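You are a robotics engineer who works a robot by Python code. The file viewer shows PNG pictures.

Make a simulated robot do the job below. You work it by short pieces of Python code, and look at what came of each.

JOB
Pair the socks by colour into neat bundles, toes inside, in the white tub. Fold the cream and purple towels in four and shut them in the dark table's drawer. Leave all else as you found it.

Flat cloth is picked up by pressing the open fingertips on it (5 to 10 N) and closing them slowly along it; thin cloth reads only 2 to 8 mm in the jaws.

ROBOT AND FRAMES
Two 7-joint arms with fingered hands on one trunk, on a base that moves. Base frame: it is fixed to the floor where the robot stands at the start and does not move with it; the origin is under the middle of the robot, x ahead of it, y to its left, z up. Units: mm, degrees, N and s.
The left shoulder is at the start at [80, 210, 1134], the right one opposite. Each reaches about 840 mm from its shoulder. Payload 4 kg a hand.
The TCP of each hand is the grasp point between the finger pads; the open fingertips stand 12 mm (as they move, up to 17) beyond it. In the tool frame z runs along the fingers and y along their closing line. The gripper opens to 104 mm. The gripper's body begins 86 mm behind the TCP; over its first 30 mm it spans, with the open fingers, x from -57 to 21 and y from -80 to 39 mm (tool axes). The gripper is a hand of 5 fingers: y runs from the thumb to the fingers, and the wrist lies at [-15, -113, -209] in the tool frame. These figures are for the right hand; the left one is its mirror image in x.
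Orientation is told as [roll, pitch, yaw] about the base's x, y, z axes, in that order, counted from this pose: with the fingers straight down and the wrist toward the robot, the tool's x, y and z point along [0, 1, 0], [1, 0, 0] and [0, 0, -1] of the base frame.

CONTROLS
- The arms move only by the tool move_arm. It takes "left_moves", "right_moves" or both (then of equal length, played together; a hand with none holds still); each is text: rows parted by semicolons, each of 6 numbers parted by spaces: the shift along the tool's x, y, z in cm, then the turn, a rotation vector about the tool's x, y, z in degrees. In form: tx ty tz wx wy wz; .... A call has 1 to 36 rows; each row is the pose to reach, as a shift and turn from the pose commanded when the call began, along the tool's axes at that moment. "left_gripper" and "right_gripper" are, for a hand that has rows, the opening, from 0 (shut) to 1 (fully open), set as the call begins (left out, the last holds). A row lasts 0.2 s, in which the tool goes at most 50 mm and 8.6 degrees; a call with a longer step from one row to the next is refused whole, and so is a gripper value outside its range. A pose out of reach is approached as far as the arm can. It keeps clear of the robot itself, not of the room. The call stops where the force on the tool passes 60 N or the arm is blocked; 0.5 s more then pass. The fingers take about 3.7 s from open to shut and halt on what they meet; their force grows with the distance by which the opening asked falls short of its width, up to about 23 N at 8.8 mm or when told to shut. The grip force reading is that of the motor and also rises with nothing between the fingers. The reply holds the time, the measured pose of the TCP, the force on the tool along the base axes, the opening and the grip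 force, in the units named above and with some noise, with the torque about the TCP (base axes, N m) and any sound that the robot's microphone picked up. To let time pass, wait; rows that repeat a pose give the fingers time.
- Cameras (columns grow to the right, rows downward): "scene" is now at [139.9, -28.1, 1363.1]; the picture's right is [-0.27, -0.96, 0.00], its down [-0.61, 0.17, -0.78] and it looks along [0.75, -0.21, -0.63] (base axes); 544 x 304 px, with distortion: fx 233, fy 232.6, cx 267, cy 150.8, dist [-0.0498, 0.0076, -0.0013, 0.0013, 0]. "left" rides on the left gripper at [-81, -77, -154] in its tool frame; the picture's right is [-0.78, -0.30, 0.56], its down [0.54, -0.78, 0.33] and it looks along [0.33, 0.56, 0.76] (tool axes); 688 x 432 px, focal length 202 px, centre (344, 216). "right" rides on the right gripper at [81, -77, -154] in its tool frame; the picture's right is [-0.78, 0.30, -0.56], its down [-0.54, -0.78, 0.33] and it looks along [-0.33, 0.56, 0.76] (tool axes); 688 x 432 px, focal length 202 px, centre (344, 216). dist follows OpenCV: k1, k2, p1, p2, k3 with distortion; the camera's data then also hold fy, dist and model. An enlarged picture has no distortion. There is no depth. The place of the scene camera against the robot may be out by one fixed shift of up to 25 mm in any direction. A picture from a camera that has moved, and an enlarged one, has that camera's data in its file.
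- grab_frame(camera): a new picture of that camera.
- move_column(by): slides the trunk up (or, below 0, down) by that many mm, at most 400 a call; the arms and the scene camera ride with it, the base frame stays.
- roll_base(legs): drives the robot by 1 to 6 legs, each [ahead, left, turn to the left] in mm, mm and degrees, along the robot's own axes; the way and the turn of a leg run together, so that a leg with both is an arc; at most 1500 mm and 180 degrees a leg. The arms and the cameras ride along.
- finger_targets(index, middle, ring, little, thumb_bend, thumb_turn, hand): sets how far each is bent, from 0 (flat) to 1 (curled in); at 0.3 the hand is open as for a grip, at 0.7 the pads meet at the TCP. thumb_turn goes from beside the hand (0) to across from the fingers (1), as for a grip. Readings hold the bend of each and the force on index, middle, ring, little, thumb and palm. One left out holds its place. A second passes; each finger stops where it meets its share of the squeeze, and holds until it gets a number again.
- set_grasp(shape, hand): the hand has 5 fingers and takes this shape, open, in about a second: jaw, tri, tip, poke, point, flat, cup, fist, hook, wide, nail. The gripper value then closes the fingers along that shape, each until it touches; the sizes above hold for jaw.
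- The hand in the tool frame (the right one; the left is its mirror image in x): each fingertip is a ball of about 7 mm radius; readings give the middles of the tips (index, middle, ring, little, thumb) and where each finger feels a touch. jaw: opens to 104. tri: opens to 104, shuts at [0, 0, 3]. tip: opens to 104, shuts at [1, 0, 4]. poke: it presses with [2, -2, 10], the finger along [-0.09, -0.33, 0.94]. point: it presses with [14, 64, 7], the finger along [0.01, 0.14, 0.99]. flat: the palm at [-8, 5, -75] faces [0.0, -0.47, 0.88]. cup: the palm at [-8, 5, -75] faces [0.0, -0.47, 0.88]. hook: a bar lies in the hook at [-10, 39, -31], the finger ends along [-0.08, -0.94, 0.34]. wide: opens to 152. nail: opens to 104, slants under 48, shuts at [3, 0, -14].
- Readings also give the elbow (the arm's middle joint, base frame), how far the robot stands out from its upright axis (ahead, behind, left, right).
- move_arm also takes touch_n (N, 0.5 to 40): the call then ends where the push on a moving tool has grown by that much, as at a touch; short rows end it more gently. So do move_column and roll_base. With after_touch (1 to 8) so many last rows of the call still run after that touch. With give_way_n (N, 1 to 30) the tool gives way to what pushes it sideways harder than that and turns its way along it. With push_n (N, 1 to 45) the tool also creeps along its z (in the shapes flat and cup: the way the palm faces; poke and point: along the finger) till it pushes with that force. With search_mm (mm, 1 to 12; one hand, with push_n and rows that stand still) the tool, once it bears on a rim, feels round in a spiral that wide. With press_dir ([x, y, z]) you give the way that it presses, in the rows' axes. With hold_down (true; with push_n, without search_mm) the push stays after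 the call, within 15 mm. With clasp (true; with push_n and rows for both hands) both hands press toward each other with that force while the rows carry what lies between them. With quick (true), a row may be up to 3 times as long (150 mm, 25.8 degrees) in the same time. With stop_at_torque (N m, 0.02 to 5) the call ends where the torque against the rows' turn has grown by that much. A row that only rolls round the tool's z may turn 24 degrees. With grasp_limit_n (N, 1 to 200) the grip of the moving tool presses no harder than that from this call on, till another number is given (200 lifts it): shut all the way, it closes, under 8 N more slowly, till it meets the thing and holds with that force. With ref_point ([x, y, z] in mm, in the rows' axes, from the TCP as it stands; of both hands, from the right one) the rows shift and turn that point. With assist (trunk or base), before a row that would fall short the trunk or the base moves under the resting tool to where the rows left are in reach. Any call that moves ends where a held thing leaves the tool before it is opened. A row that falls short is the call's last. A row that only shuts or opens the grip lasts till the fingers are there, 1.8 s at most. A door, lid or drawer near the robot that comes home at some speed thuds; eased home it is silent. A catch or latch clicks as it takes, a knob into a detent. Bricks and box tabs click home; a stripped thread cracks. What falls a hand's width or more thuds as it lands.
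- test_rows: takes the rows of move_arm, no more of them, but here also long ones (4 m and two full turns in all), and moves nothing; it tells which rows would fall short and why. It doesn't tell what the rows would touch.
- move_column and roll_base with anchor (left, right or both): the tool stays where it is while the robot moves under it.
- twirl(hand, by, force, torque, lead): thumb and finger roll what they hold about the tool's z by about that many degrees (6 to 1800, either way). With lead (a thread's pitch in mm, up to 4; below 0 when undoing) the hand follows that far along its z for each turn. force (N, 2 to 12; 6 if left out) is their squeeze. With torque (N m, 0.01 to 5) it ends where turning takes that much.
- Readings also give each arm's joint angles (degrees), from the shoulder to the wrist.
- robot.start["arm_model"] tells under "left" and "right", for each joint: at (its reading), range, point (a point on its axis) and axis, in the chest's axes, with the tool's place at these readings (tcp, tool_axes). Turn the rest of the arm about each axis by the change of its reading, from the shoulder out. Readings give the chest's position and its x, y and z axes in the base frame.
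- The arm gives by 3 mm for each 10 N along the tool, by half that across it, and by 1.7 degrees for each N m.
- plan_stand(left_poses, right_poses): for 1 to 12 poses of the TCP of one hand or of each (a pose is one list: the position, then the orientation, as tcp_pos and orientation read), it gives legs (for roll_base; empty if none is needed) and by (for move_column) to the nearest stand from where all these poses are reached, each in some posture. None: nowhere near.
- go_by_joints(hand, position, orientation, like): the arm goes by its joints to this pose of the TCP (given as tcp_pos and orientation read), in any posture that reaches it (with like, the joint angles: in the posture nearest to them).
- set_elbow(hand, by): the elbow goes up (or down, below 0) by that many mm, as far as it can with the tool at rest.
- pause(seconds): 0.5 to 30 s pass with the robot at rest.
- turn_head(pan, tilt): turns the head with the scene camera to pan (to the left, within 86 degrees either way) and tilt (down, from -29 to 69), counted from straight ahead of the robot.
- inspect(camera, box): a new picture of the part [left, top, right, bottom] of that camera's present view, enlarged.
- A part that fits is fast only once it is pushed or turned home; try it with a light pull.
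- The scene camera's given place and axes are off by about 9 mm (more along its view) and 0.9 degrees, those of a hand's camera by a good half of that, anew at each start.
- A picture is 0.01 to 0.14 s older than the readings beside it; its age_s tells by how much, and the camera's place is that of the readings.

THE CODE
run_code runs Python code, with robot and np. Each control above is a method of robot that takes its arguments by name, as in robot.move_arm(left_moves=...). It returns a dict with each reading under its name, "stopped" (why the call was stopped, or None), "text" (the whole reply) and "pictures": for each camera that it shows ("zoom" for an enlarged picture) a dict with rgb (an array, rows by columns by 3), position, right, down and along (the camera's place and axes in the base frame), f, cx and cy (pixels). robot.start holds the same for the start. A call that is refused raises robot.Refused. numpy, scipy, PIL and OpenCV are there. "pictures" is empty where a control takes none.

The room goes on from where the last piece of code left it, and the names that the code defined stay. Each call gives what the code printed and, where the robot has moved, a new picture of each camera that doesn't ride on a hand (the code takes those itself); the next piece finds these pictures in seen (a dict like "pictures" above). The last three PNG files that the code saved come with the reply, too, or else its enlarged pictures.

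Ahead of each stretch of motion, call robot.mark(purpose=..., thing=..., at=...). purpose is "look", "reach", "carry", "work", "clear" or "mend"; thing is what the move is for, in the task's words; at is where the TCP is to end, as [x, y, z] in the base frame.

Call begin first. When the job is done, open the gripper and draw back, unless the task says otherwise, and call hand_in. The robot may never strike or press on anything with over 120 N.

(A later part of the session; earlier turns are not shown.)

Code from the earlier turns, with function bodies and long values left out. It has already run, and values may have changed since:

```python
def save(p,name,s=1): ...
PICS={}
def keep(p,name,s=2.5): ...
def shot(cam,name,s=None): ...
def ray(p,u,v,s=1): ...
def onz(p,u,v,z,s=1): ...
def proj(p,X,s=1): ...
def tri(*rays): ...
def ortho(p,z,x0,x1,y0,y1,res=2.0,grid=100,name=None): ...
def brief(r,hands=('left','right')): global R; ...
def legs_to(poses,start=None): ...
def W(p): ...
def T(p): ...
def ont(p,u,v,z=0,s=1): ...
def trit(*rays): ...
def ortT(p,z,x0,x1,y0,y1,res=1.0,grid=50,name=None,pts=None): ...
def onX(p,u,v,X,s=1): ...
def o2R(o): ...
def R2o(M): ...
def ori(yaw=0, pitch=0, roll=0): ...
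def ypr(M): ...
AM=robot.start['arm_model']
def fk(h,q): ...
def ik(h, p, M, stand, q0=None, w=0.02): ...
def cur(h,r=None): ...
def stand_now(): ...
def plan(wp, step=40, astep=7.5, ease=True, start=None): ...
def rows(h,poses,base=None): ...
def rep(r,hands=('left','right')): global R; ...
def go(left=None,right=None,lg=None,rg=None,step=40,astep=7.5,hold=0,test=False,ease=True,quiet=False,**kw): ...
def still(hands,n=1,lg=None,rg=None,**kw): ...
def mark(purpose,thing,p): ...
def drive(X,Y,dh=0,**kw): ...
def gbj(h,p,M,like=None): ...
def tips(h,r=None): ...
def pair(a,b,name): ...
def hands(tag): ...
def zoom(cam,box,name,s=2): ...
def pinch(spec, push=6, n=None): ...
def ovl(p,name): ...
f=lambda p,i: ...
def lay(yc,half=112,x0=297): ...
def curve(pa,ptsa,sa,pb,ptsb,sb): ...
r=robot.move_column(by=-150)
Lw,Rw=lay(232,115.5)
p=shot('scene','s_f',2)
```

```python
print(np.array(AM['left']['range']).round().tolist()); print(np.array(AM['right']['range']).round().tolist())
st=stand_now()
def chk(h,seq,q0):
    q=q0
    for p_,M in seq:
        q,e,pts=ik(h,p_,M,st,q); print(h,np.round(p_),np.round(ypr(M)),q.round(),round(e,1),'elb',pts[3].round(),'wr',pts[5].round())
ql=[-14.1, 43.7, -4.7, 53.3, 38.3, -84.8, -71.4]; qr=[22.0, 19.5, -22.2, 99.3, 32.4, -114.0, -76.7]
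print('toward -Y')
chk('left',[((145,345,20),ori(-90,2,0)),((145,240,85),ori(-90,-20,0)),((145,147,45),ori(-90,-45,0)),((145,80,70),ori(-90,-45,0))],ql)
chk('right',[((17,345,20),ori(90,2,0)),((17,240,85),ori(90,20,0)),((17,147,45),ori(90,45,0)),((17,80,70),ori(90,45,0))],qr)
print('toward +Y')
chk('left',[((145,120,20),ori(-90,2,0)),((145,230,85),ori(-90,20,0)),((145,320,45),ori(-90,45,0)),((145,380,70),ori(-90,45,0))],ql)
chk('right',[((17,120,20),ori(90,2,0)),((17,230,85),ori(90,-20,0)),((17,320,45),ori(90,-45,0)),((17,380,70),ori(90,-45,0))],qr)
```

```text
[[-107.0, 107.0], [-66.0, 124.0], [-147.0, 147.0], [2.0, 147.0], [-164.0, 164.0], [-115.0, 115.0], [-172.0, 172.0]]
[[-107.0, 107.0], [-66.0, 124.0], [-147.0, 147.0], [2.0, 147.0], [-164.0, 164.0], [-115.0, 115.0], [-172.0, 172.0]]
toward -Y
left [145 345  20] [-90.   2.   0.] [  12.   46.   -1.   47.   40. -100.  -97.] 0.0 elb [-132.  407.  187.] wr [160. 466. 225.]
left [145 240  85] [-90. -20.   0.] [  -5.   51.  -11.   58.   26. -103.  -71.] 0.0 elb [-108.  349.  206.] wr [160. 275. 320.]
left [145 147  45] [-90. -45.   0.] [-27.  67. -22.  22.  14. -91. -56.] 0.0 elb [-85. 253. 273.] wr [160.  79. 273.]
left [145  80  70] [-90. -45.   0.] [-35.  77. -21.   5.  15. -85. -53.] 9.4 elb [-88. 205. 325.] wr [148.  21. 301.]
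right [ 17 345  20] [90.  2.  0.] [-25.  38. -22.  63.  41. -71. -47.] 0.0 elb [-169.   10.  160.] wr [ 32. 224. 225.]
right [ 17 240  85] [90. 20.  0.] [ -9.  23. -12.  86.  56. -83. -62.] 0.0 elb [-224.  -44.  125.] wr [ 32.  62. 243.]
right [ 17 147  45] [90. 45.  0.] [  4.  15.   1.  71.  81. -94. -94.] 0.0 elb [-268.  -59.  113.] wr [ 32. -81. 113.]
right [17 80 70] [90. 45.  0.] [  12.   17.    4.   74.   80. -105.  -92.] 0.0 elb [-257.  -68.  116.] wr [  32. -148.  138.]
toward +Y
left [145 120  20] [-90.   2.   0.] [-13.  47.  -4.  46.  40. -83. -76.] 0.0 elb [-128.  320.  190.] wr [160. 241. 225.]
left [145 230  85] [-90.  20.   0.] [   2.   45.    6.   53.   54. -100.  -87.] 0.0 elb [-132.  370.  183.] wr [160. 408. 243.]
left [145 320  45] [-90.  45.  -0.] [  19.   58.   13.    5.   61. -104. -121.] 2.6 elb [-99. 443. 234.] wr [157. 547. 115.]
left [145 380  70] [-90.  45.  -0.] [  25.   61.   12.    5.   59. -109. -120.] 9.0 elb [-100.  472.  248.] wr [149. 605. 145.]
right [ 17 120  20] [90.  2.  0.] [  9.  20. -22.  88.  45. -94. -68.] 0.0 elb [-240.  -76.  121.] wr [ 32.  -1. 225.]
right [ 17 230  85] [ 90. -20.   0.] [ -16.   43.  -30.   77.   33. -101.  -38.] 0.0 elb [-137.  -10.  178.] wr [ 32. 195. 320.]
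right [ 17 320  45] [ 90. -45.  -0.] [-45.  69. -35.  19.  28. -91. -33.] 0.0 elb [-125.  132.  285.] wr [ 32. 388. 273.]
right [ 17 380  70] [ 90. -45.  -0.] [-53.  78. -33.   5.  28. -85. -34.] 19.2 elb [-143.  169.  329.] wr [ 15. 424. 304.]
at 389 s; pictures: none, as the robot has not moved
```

```python
mark('clear','purple towel',(-44,347,16))
go(left=[((-18,347,17),None),((-44,347,15),None)],right=[((-18,117,17),None),((-44,117,15),None)],lg=0.3,rg=0.3,step=7,ease=False)
Lw=[((-52,347,60),ori(-2,24,-7)),((40,345,125),ori(-35,10,-3)),((145,345,85),ori(-90,2,0))]
Rw=[((-52,117,60),ori(2,24,7)),((-20,170,125),ori(35,10,3)),((17,300,95),ori(90,2,0))]
pl_=go(Lw,Rw,test=True)
z=zoom('scene',[180,120,310,215],'z1',2)
```

```text
t 391.4 stopped: None stand [-407.6  154.3  409.3    0.7]
  left [-40.5 345.7  12.6] ypr [-0.1 27.8 -7.9] F [ 1.3 -1.7 -1.4] w 31.6 gf 0.1 ff [0.0, 0.0, 0.0, 0.0, 0.0, 0.1] 
      q [-9.7, -39.5, 9.2, 115.8, 33.1, -13.2, -21.5] elb [-529.  394.  190.]
  right [-40.8 116.7  11.3] ypr [ 0.  27.9  7.9] F [ 0.9 -0.4 -0.4] w 33.5 gf 0.0 ff [0.0, 0.0, 0.0, 0.1, 0.0, 0.0] 
      q [22.4, -41.9, -36.4, 109.9, -53.9, -12.1, 39.6] elb [-522.   12.  196.]
  >> left joints allow a turn about the tool's z of: [40.0, -10.0] | right joints allow a turn about the tool's z of: [0.0, -80.0]
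16 rows: every row is in reach
left fingertips at the last pose, as now bent (base frame): [[977.0, -377.0, 881.0], [960.0, -377.0, 881.0], [943.0, -379.0, 885.0], [928.0, -378.0, 897.0], [975.0, -423.0, 880.0]]
right fingertips at the last pose, as now bent (base frame): [[1104.0, -367.0, 892.0], [1088.0, -368.0, 893.0], [1071.0, -369.0, 896.0], [1056.0, -372.0, 908.0], [1095.0, -320.0, 891.0]]
at 391 s; pictures: scene, z1.png
```

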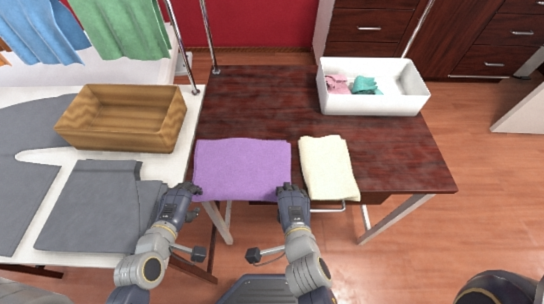

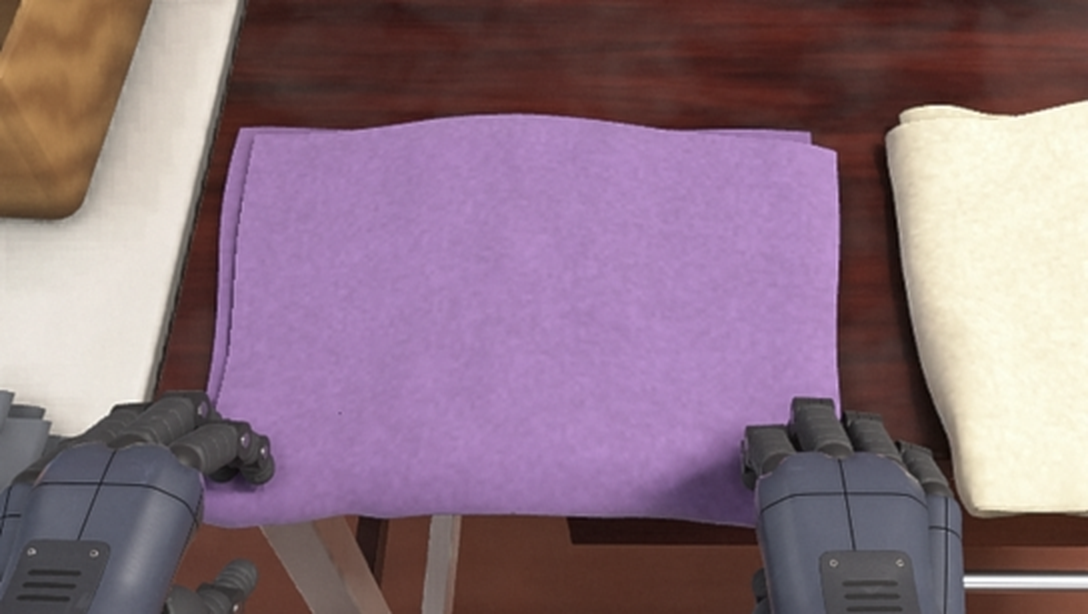

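```python
ortT(z,6,-60,230,50,420,res=0.35,grid=25,name='o1.png')
pl,pr=hands('i')
a=ortT(pl,6,-60,230,50,420,res=0.6,grid=25); b=ortT(pr,6,-60,230,50,420,res=0.6,grid=25); pair(a,b,'o2.png')
```

```text
at 391 s; pictures: o1.png, hi.png, o2.png
```

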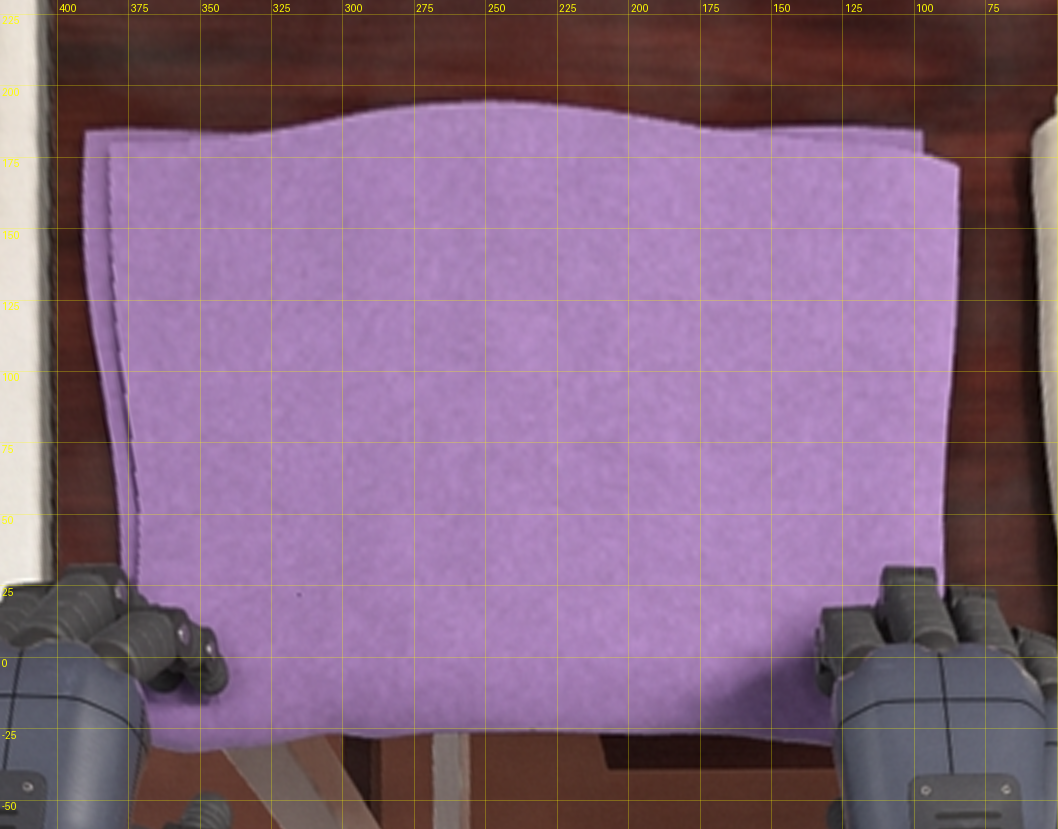

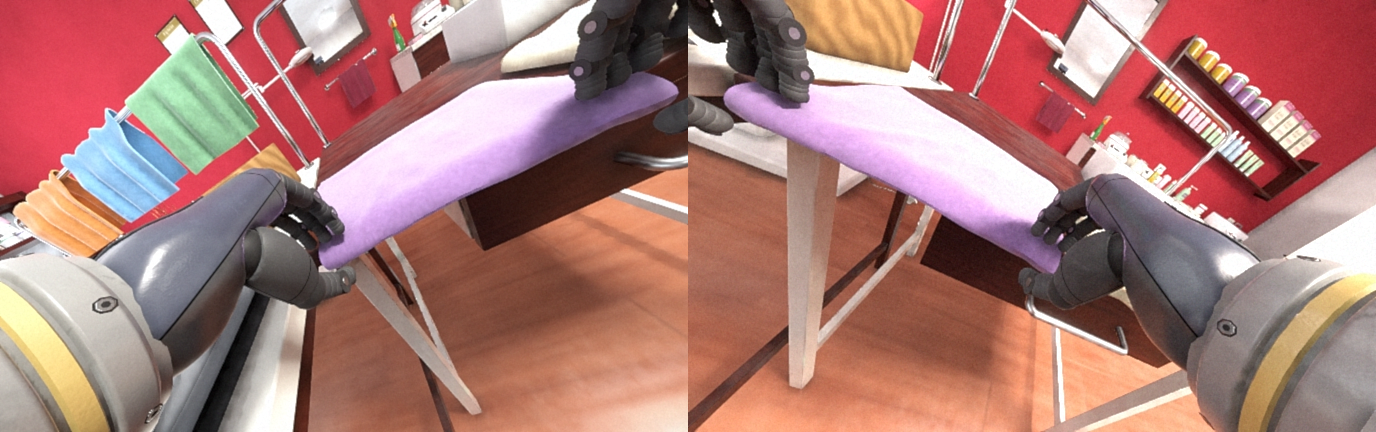

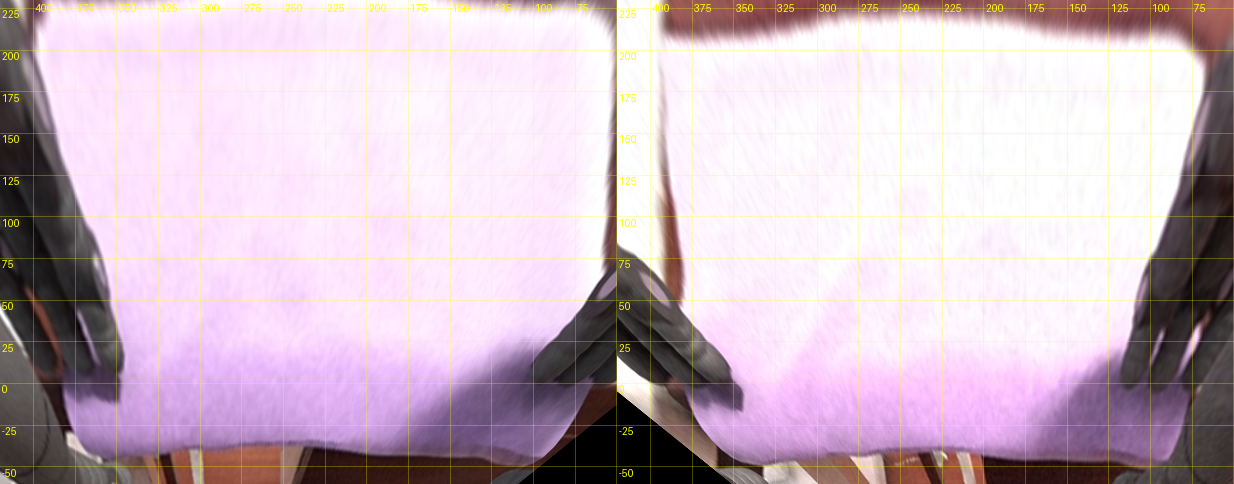

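```python
mark('reach','purple towel',(145,336,23))
Lw=[((-50,346,55),ori(-2,24,-7)),((45,342,110),ori(-38,10,-3)),((140,337,75),ori(-86,2,0)),((145,336,23),ori(-90,2,0))]
Rw=[((-50,118,55),ori(2,24,7)),((-20,180,110),ori(38,10,3)),((14,305,80),ori(86,2.5,0)),((17,328,23),ori(90,2.5,0))]
pl_=go(Lw,Rw,test=True,step=32)
go(Lw,Rw,lg=0.52,rg=0.52,step=32)
pl,pr=hands('j')
P_=list(tips('left'))+list(tips('right'))
a=ortT(pl,8,-60,230,200,430,res=0.45,grid=25,pts=P_); b=ortT(pr,8,-60,230,200,430,res=0.45,grid=25,pts=P_); pair(a,b,'o2.png')
z=zoom('scene',[170,110,310,215],'z1',2)
print(np.round(P_))
```

```text
17 rows: every row is in reach
left fingertips at the last pose, as now bent (base frame): [[976.0, -368.0, 819.0], [959.0, -368.0, 819.0], [942.0, -369.0, 823.0], [927.0, -369.0, 835.0], [974.0, -414.0, 818.0]]
right fingertips at the last pose, as now bent (base frame): [[1107.0, -395.0, 820.0], [1090.0, -396.0, 821.0], [1073.0, -397.0, 824.0], [1058.0, -400.0, 836.0], [1097.0, -348.0, 819.0]]
t 395.5 stopped: None stand [-405.5  154.6  410.2    0.7]
  left [143.8 336.   23.5] ypr [-90.1   2.3   0.1] F [0.5 0.4 1.7] w 53.4 gf 0.0 ff [0.0, 0.0, 0.1, 0.0, 0.0, 0.0] 
      q [0.8, 46.1, 21.2, 49.7, 23.3, -103.9, -101.5] elb [-123.  363.  188.]
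  right [ 16.4 327.3  23.8] ypr [90.   2.7 -0.1] F [ 0.  -1.1  0.5] w 53.0 gf 0.1 ff [0.0, 0.1, 0.0, 0.0, 0.1, 0.0] 
      q [-16.0, 36.8, -33.6, 67.9, 46.8, -69.9, -44.8] elb [-158.  -18.  159.]
  >> left joints allow a turn about the tool's z of: [50.0, -120.0] | right joints allow a turn about the tool's z of: [70.0, -70.0]
[[138. 301.  21.]
 [155. 302.  21.]
 [172. 300.  24.]
 [187. 300.  37.]
 [144. 371.  19.]
 [ 10. 362.  21.]
 [ 28. 362.  22.]
 [ 45. 362.  26.]
 [ 60. 364.  38.]
 [ 17. 293.  19.]]
at 395 s; pictures: scene, hj.png, o2.png, z1.png
```

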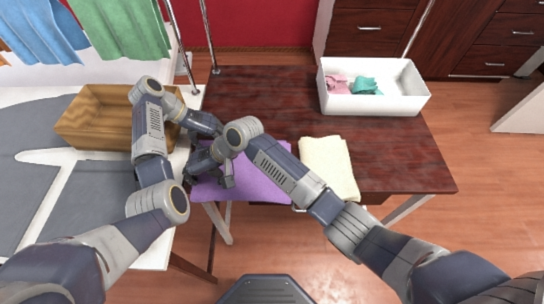

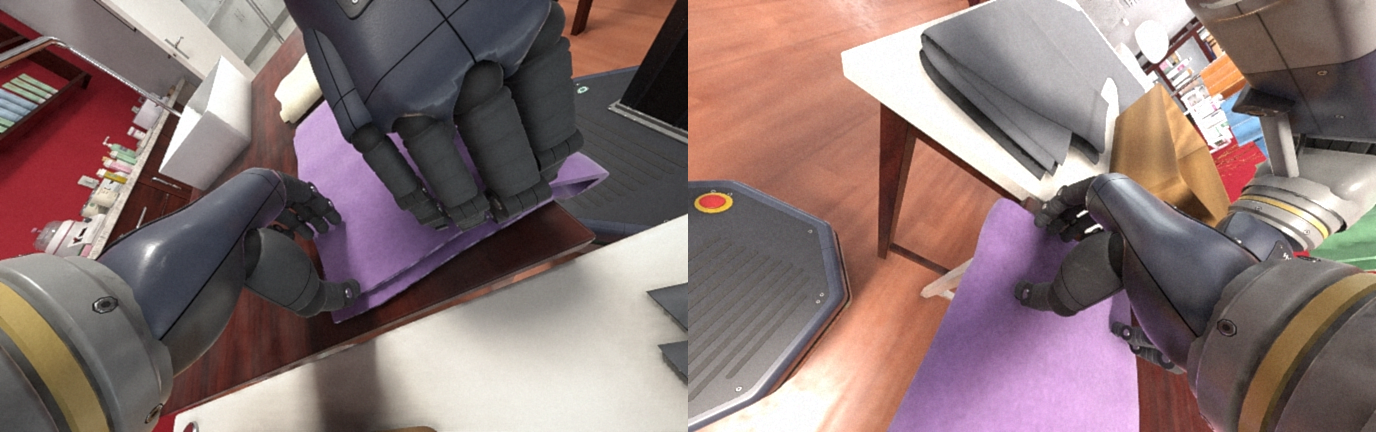

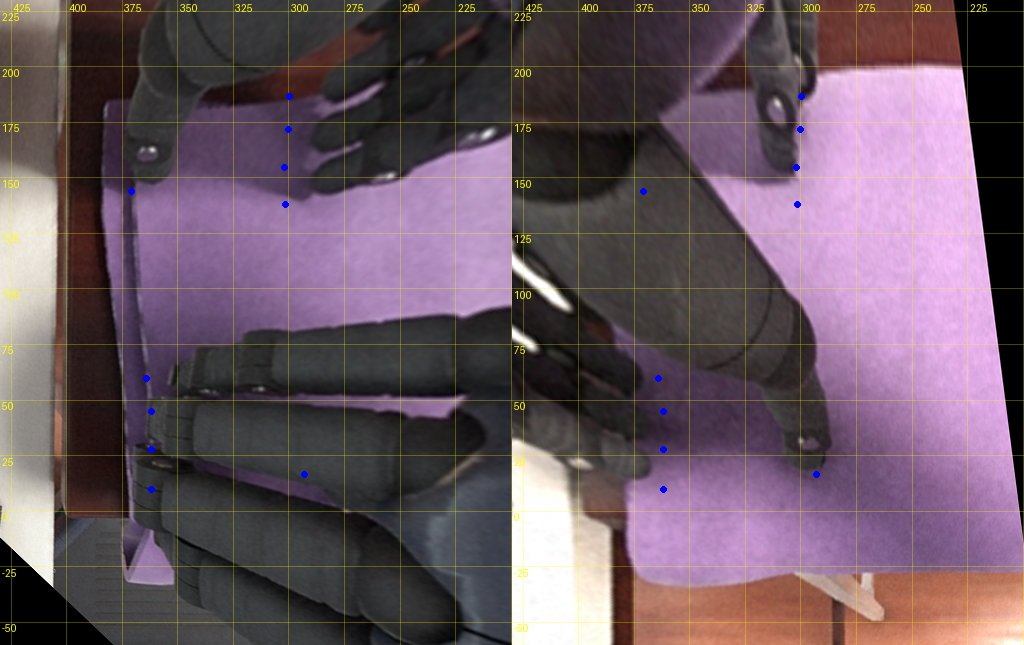

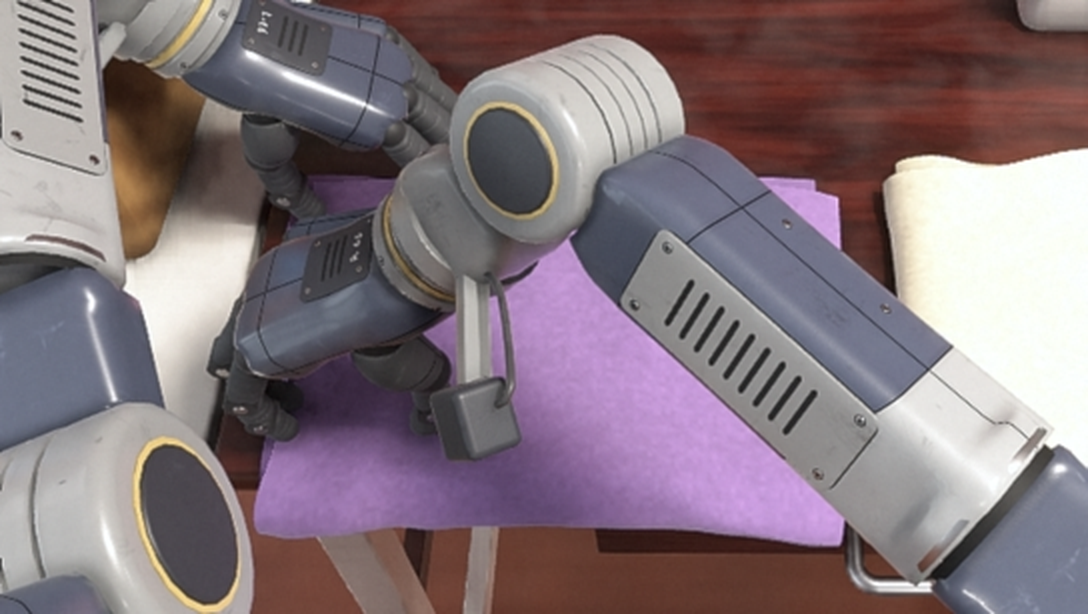

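```python
go(left=[((145,330,20),None)],right=[((17,323,20),None)],step=5)
mark('work','purple towel',(145,306,16))
pinch({'left':(0,-24,0),'right':(0,-24,0)},push=7)
pl,pr=hands('k')
zl=zoom('left',[250,100,620,340],'z2',2)
z=zoom('scene',[170,110,310,215],'z1',2)
```

```text
t 396.1 stopped: None stand [-405.8  154.6  410.2    0.7]
  left [145.3 330.5  20.2] ypr [-90.2   2.3   0.1] F [-0.3  1.2  1.5] w 53.4 gf 0.0 ff [0.0, 0.2, 0.0, 0.1, 0.0, 0.1] 
      q [0.3, 46.1, 21.1, 48.9, 23.4, -102.9, -101.4] elb [-122.  361.  188.]
  right [ 17.4 324.   20.8] ypr [90.   2.7 -0.1] F [-0.4  0.2  2. ] w 53.0 gf 0.1 ff [0.1, 0.0, 0.1, 0.1, 0.0, 0.0] 
      q [-15.5, 36.4, -33.5, 67.8, 46.9, -69.8, -45.6] elb [-159.  -20.  158.]
  >> left joints allow a turn about the tool's z of: [50.0, -120.0] | right joints allow a turn about the tool's z of: [80.0, -70.0]
t 397.2 stopped: None stand [-406.9  154.5  410.3    0.7]
  left [145.3 330.5  18.7] ypr [-90.1   2.2   0.3] F [-0.5  0.5  6.5] w 54.6 gf 0.0 ff [0.0, 0.0, 0.0, 0.1, 0.0, 0.0] 
      q [0.3, 46.1, 21.0, 48.7, 23.3, -102.4, -101.5] elb [-123.  361.  188.]
  right [ 17.3 323.8  19.6] ypr [90.   2.6 -0.2] F [-1.   1.2  7.4] w 53.8 gf 0.1 ff [0.0, 0.1, 0.0, 0.0, 0.0, 0.1] 
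      q [-15.5, 36.4, -33.6, 67.5, 46.9, -69.5, -45.7] elb [-159.  -20.  158.]
  >> left joints allow a turn about the tool's z of: [50.0, -120.0] | right joints allow a turn about the tool's z of: [80.0, -70.0]
t 400.1 stopped: None stand [-406.9  154.3  410.3    0.7]
  left [145.  305.4  18.8] ypr [-90.2   2.4   0.3] F [-3.5  1.   7.5] w 1.2 gf 22.9 ff [0.0, 0.1, 0.0, 0.0, 0.0, 0.0] 
      q [-2.7, 45.2, 21.0, 50.0, 24.1, -101.2, -99.1] elb [-126.  350.  185.]
  right [ 18.9 299.9  19.5] ypr [90.   2.9 -0.4] F [2.4 1.8 6.1] w 0.0 gf 22.5 ff [0.0, 0.0, 0.1, 0.1, 0.0, 0.1] 
      q [-11.9, 33.7, -33.2, 71.1, 46.8, -71.8, -48.0] elb [-169.  -32.  151.]
  >> left joints allow a turn about the tool's z of: [50.0, -120.0] | right joints allow a turn about the tool's z of: [90.0, -80.0]
at 400 s; pictures: scene, hk.png, z2.png, z1.png
```

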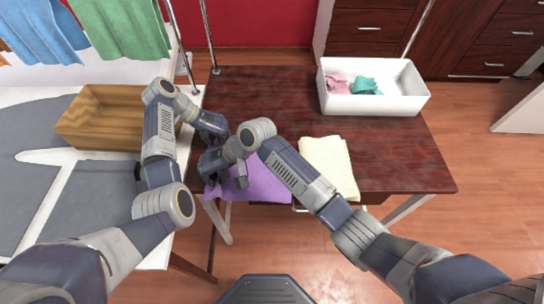

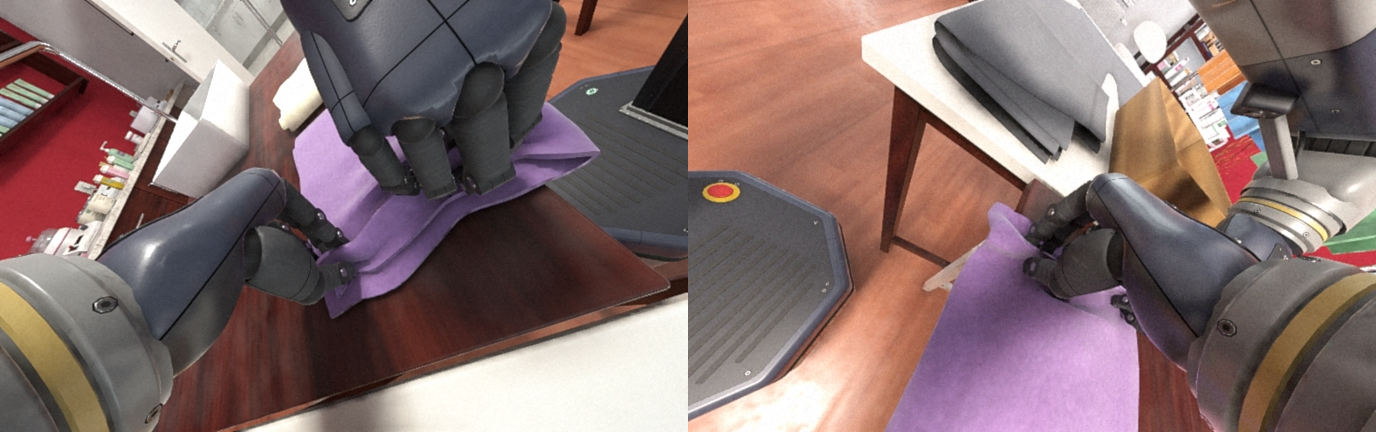

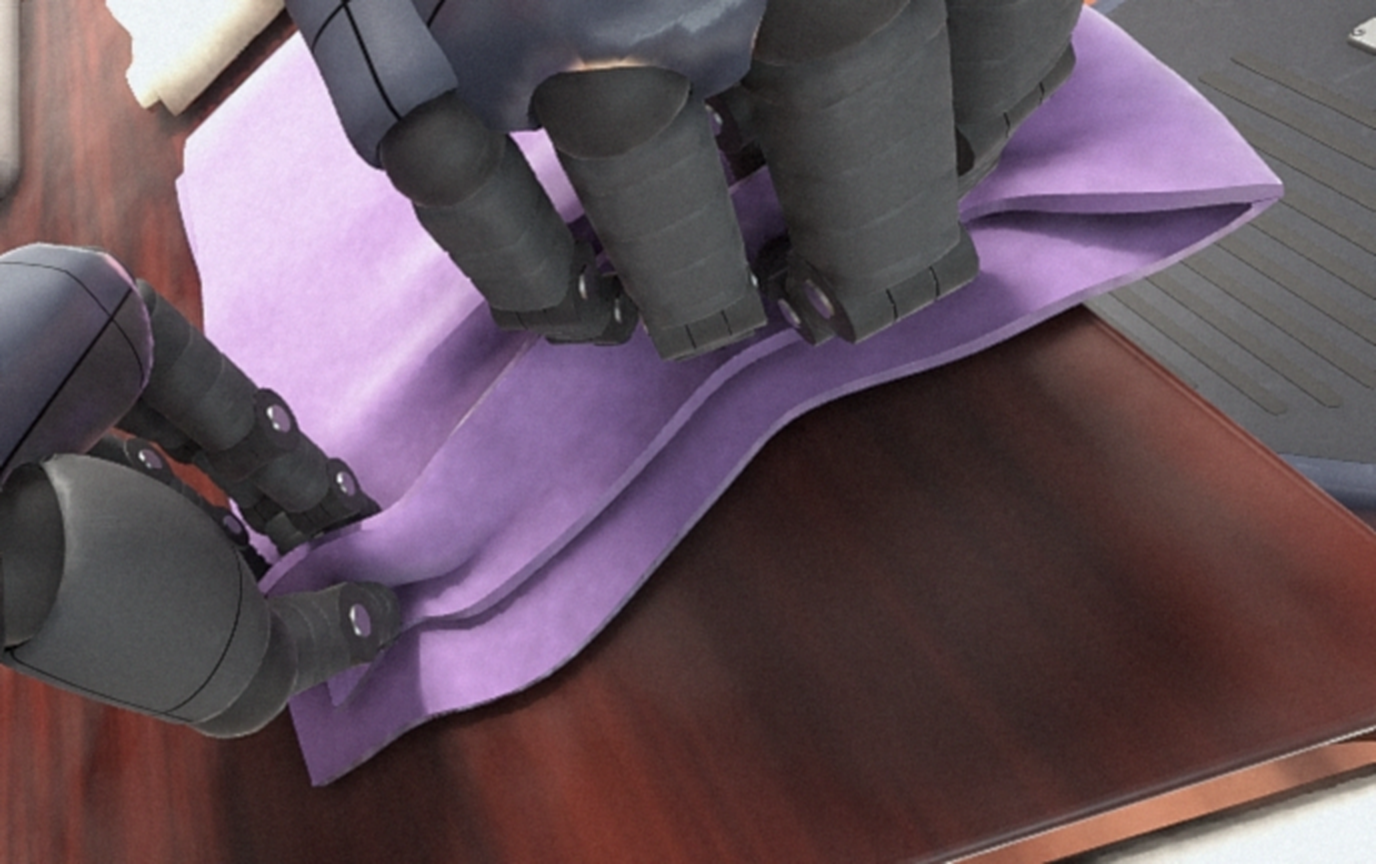

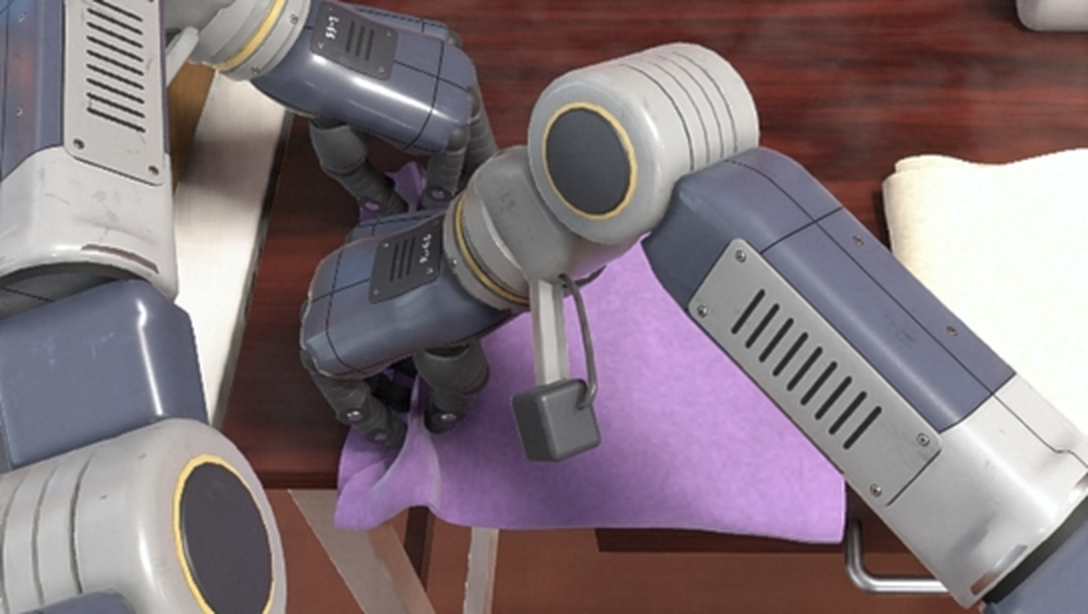

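```python
mark('work','purple towel',(145,167,44))
arc=[(299,45,0),(275,68,8),(238,76,18),(197,66,31),(167,44,40)]
Lw=[((145,y,z_),ori(-90,2-pp*1.05,0)) for y,z_,pp in arc]
Rw=[((18,y-6,z_),ori(90,2.5+pp*0.94,0)) for y,z_,pp in arc]
pl_=go(Lw,Rw,test=True,step=14)
go(Lw[:3],Rw[:3],step=14)
pl,pr=hands('l')
z=zoom('scene',[170,110,310,215],'z1',2)
```

```text
15 rows: every row is in reach
left fingertips at the last pose, as now bent (base frame): [[963.0, -223.0, 833.0], [948.0, -223.0, 833.0], [931.0, -224.0, 836.0], [915.0, -216.0, 845.0], [959.0, -239.0, 848.0]]
right fingertips at the last pose, as now bent (base frame): [[1096.0, -212.0, 840.0], [1077.0, -213.0, 840.0], [1058.0, -209.0, 839.0], [1043.0, -203.0, 850.0], [1086.0, -197.0, 829.0]]
t 402.7 stopped: None stand [-405.5  154.   410.2    0.7]
  left [145.4 237.3  71.1] ypr [-89.9 -17.1  -0.3] F [-3.2  0.9  1.3] w 0.0 gf 23.2 ff [0.0, 0.1, 0.1, 0.1, 0.1, 0.0] 
      q [-15.2, 49.5, 10.6, 57.3, 12.1, -103.8, -79.1] elb [-118.  307.  200.]
  right [ 17.2 231.1  72.8] ypr [90.1 19.2  0.1] F [2.8 0.5 1.7] w 0.0 gf 22.4 ff [0.0, 0.0, 0.0, 0.0, 0.0, 0.1] 
      q [2.3, 23.3, -25.5, 85.7, 60.3, -80.1, -61.9] elb [-219.  -67.  127.]
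  >> left joints allow a turn about the tool's z of: [50.0, -110.0] | right joints allow a turn about the tool's z of: [130.0, -110.0]
at 403 s; pictures: scene, hl.png, z1.png
```

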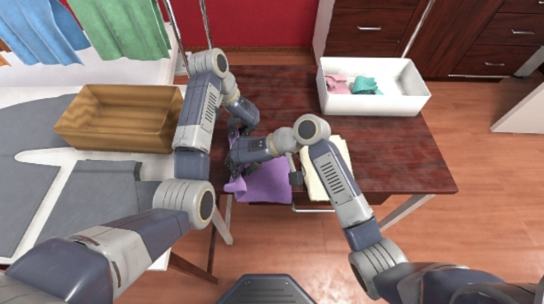

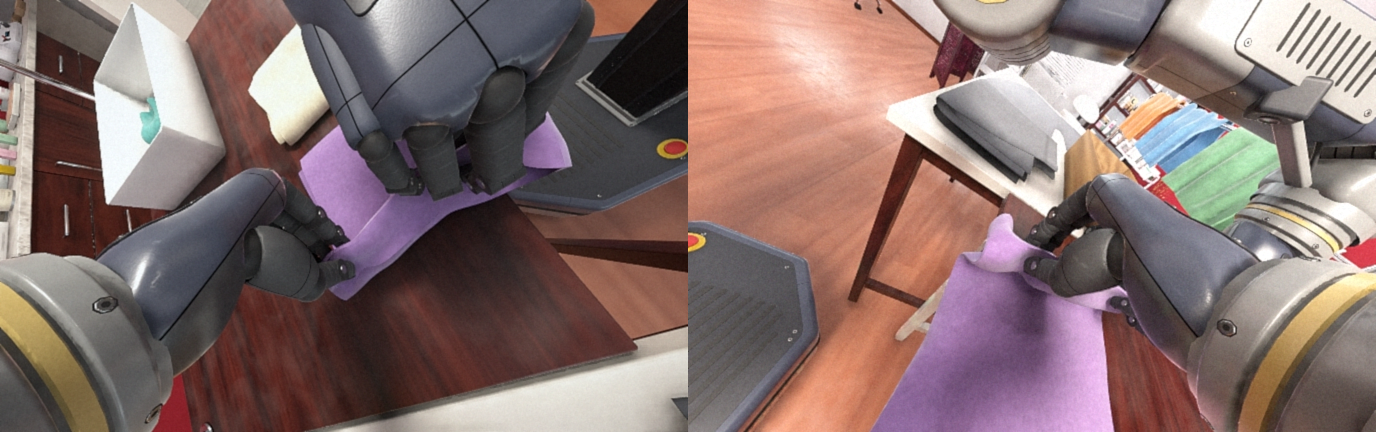

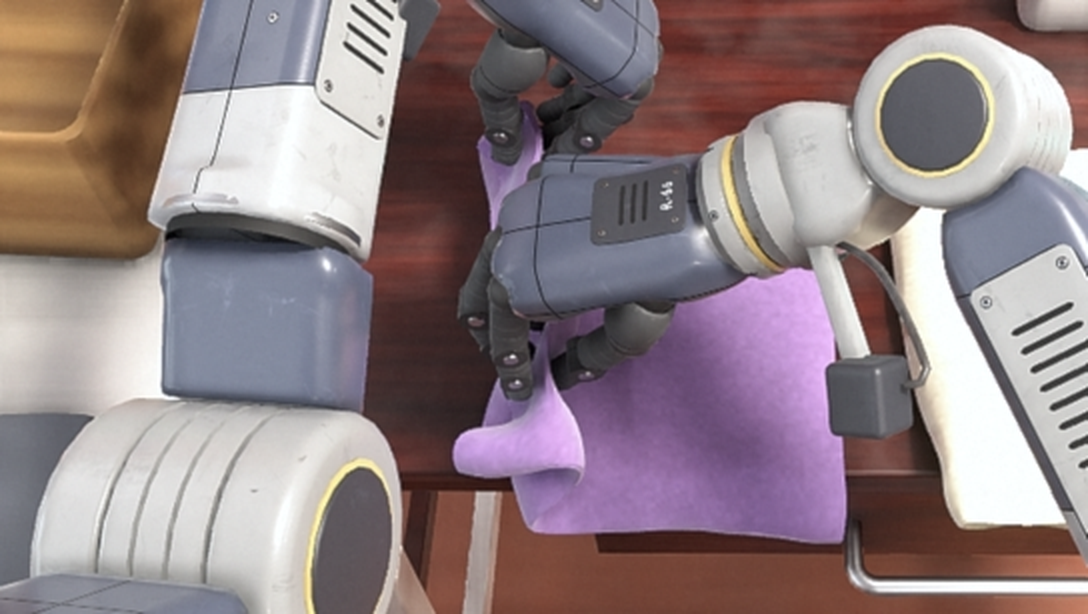

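```python
zl=zoom('left',[260,100,600,320],'z2',2)
zr=zoom('right',[230,170,480,330],'z3',2)
```

```text
at 403 s; pictures: z2.png, z3.png
```

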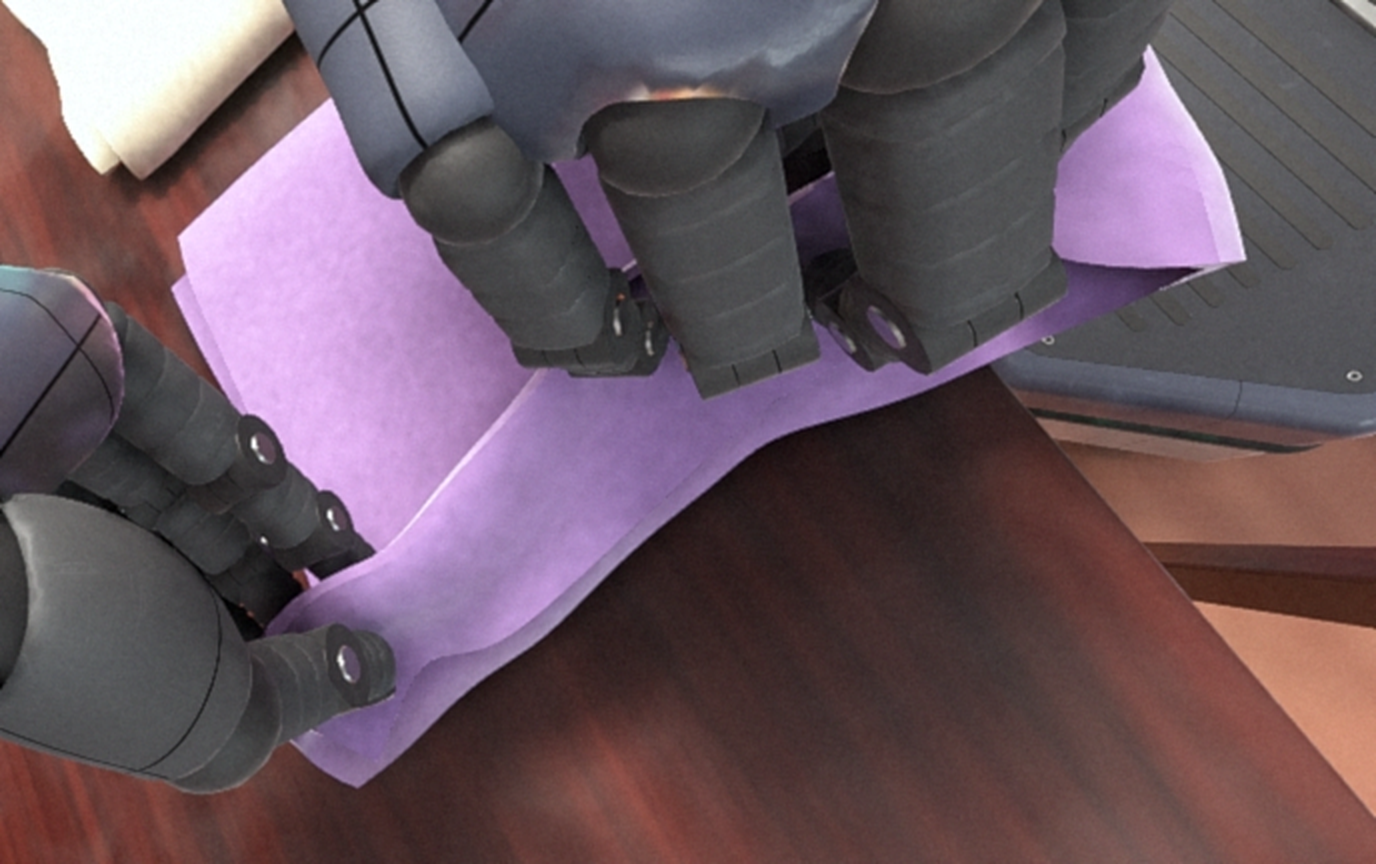

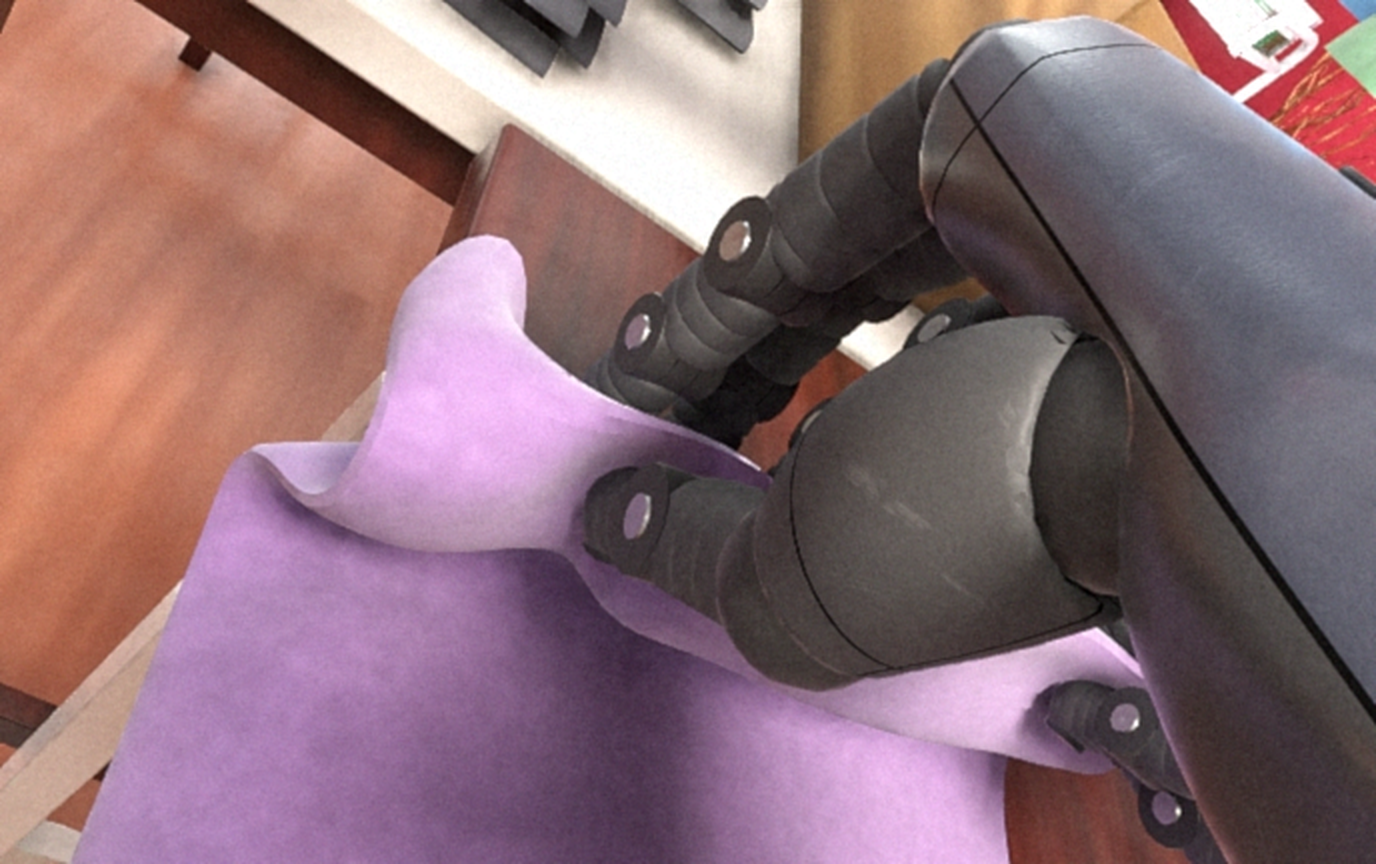

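```python
go(Lw[3:],Rw[3:],step=14)
pl,pr=hands('m')
z=zoom('scene',[190,110,330,215],'z1',2)
ortT(z,12,-60,230,30,330,res=0.35,grid=25,name='o1.png',pts=list(tips('left'))+list(tips('right')))
```

```text
t 404.8 stopped: None stand [-405.6  153.5  410.2    0.7]
  left [144.9 167.7  44.2] ypr [-89.6 -40.1   0.3] F [0.4 0.7 1.4] w 0.0 gf 22.7 ff [0.1, 0.1, 0.0, 0.1, 0.1, 0.0] 
      q [-27.0, 58.9, -1.0, 34.5, -1.9, -94.8, -63.0] elb [-105.  256.  238.]
  right [ 18.  161.1  43.5] ypr [89.8 39.9  0.3] F [2.5 1.  1.1] w 0.0 gf 23.1 ff [0.1, 0.0, 0.0, 0.1, 0.0, 0.0] 
      q [13.6, 15.0, -15.9, 74.6, 81.0, -87.6, -90.0] elb [-265.  -73.  115.]
  >> left joints allow a turn about the tool's z of: [20.0, -100.0] | right joints allow a turn about the tool's z of: [180.0, -100.0]
at 405 s; pictures: scene, hm.png, z1.png, o1.png
```

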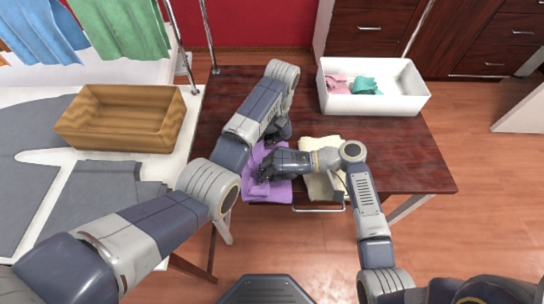

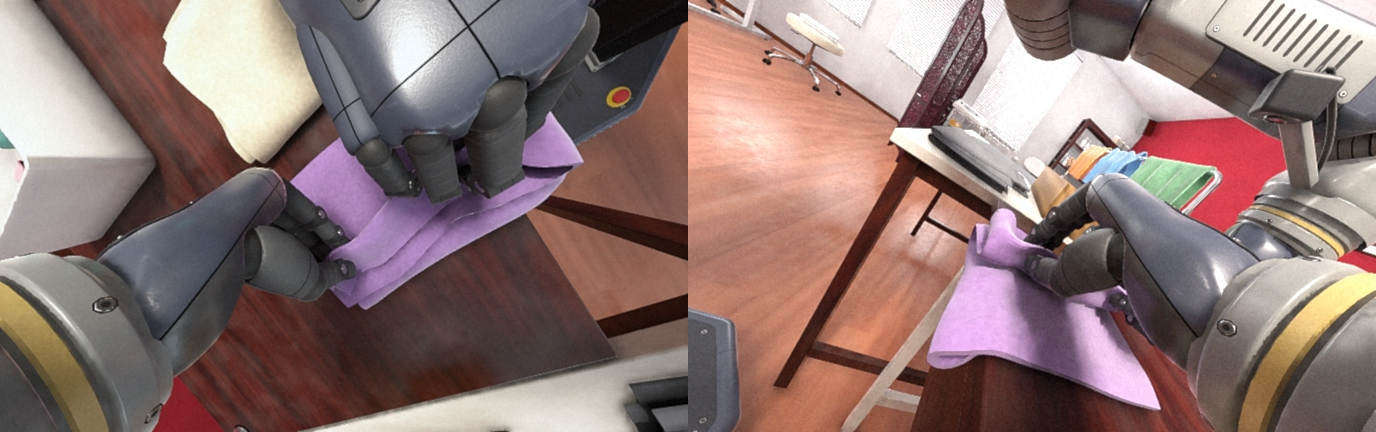

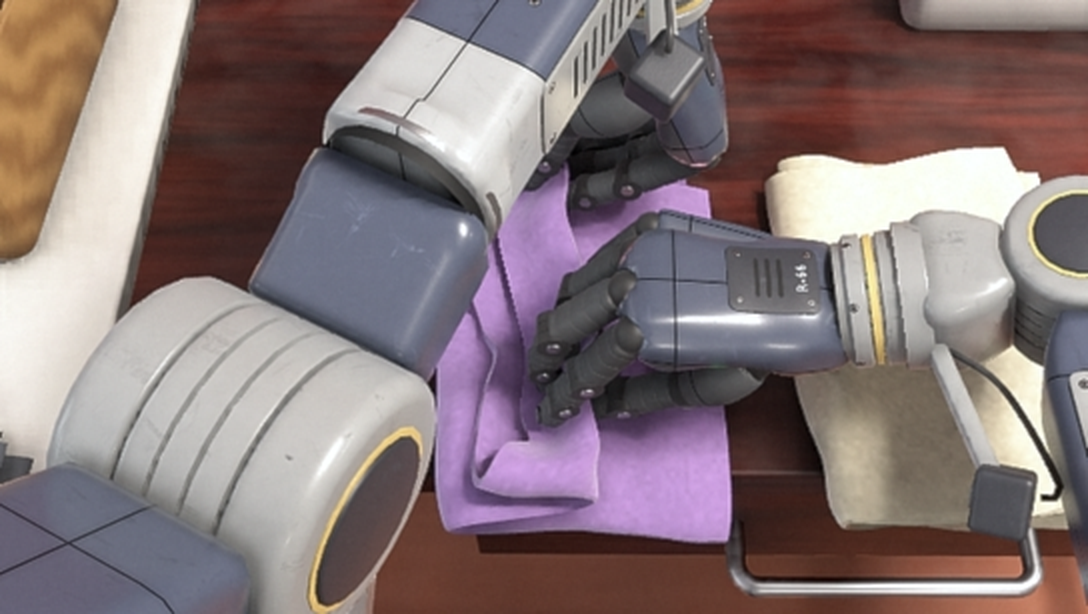

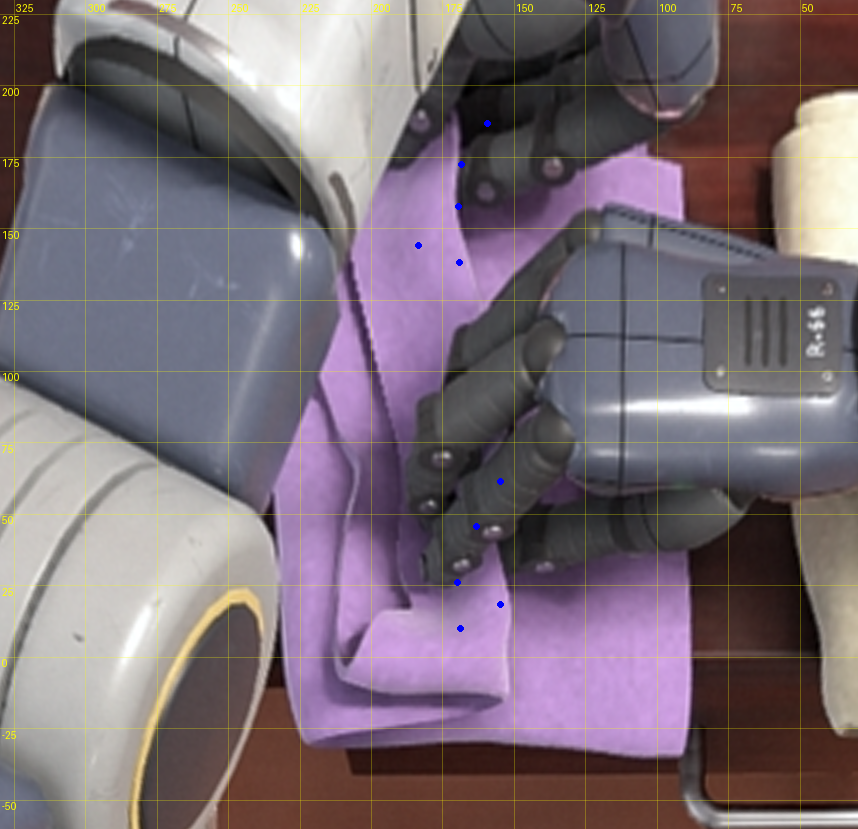

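```python
mark('clear','purple towel',(145,160,52))
a={}
for h in ('left','right'):
    p0,M=cur(h); a[h+'_moves']=rows(h,[(p0+np.array([0,-7,8.])*min(1,(i+1)/8),M) for i in range(10)]); a[h+'_gripper']=0.58
r=robot.move_arm(**a); rep(r,['left','right'])
pl,pr=hands('n')
z=zoom('scene',[190,110,330,215],'z1',2)
ortT(z,16,-60,230,30,330,res=0.35,grid=25,name='o1.png',pts=list(tips('left'))+list(tips('right')))
print(tips('left').round(),tips('right').round())
```

```text
t 407.7 stopped: None stand [-405.7  153.6  410.2    0.7]
  left [145.1 161.6  51.9] ypr [-89.6 -40.1   0.3] F [-0.2  1.5  0.4] w 60.1 gf 0.1 ff [0.1, 0.0, 0.0, 0.0, 0.0, 0.0] 
      q [-27.5, 60.1, -1.1, 33.8, -1.8, -95.3, -62.5] elb [-102.  252.  243.]
  right [ 17.1 155.   51.6] ypr [89.8 39.9  0.3] F [0.3 0.4 0.5] w 60.5 gf 0.0 ff [0.0, 0.1, 0.0, 0.1, 0.0, 0.0] 
      q [14.3, 14.9, -15.4, 76.2, 80.8, -88.9, -88.8] elb [-266.  -74.  115.]
  >> left joints allow a turn about the tool's z of: [20.0, -100.0] | right joints allow a turn about the tool's z of: [180.0, -100.0]
[[139. 136.  25.]
 [155. 135.  26.]
 [172. 132.  28.]
 [187. 123.  36.]
 [145. 192.  74.]] [[ 10. 186.  73.]
 [ 28. 185.  72.]
 [ 45. 184.  76.]
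 [ 61. 178.  87.]
 [ 17. 128.  25.]]
at 408 s; pictures: scene, hn.png, z1.png, o1.png
```

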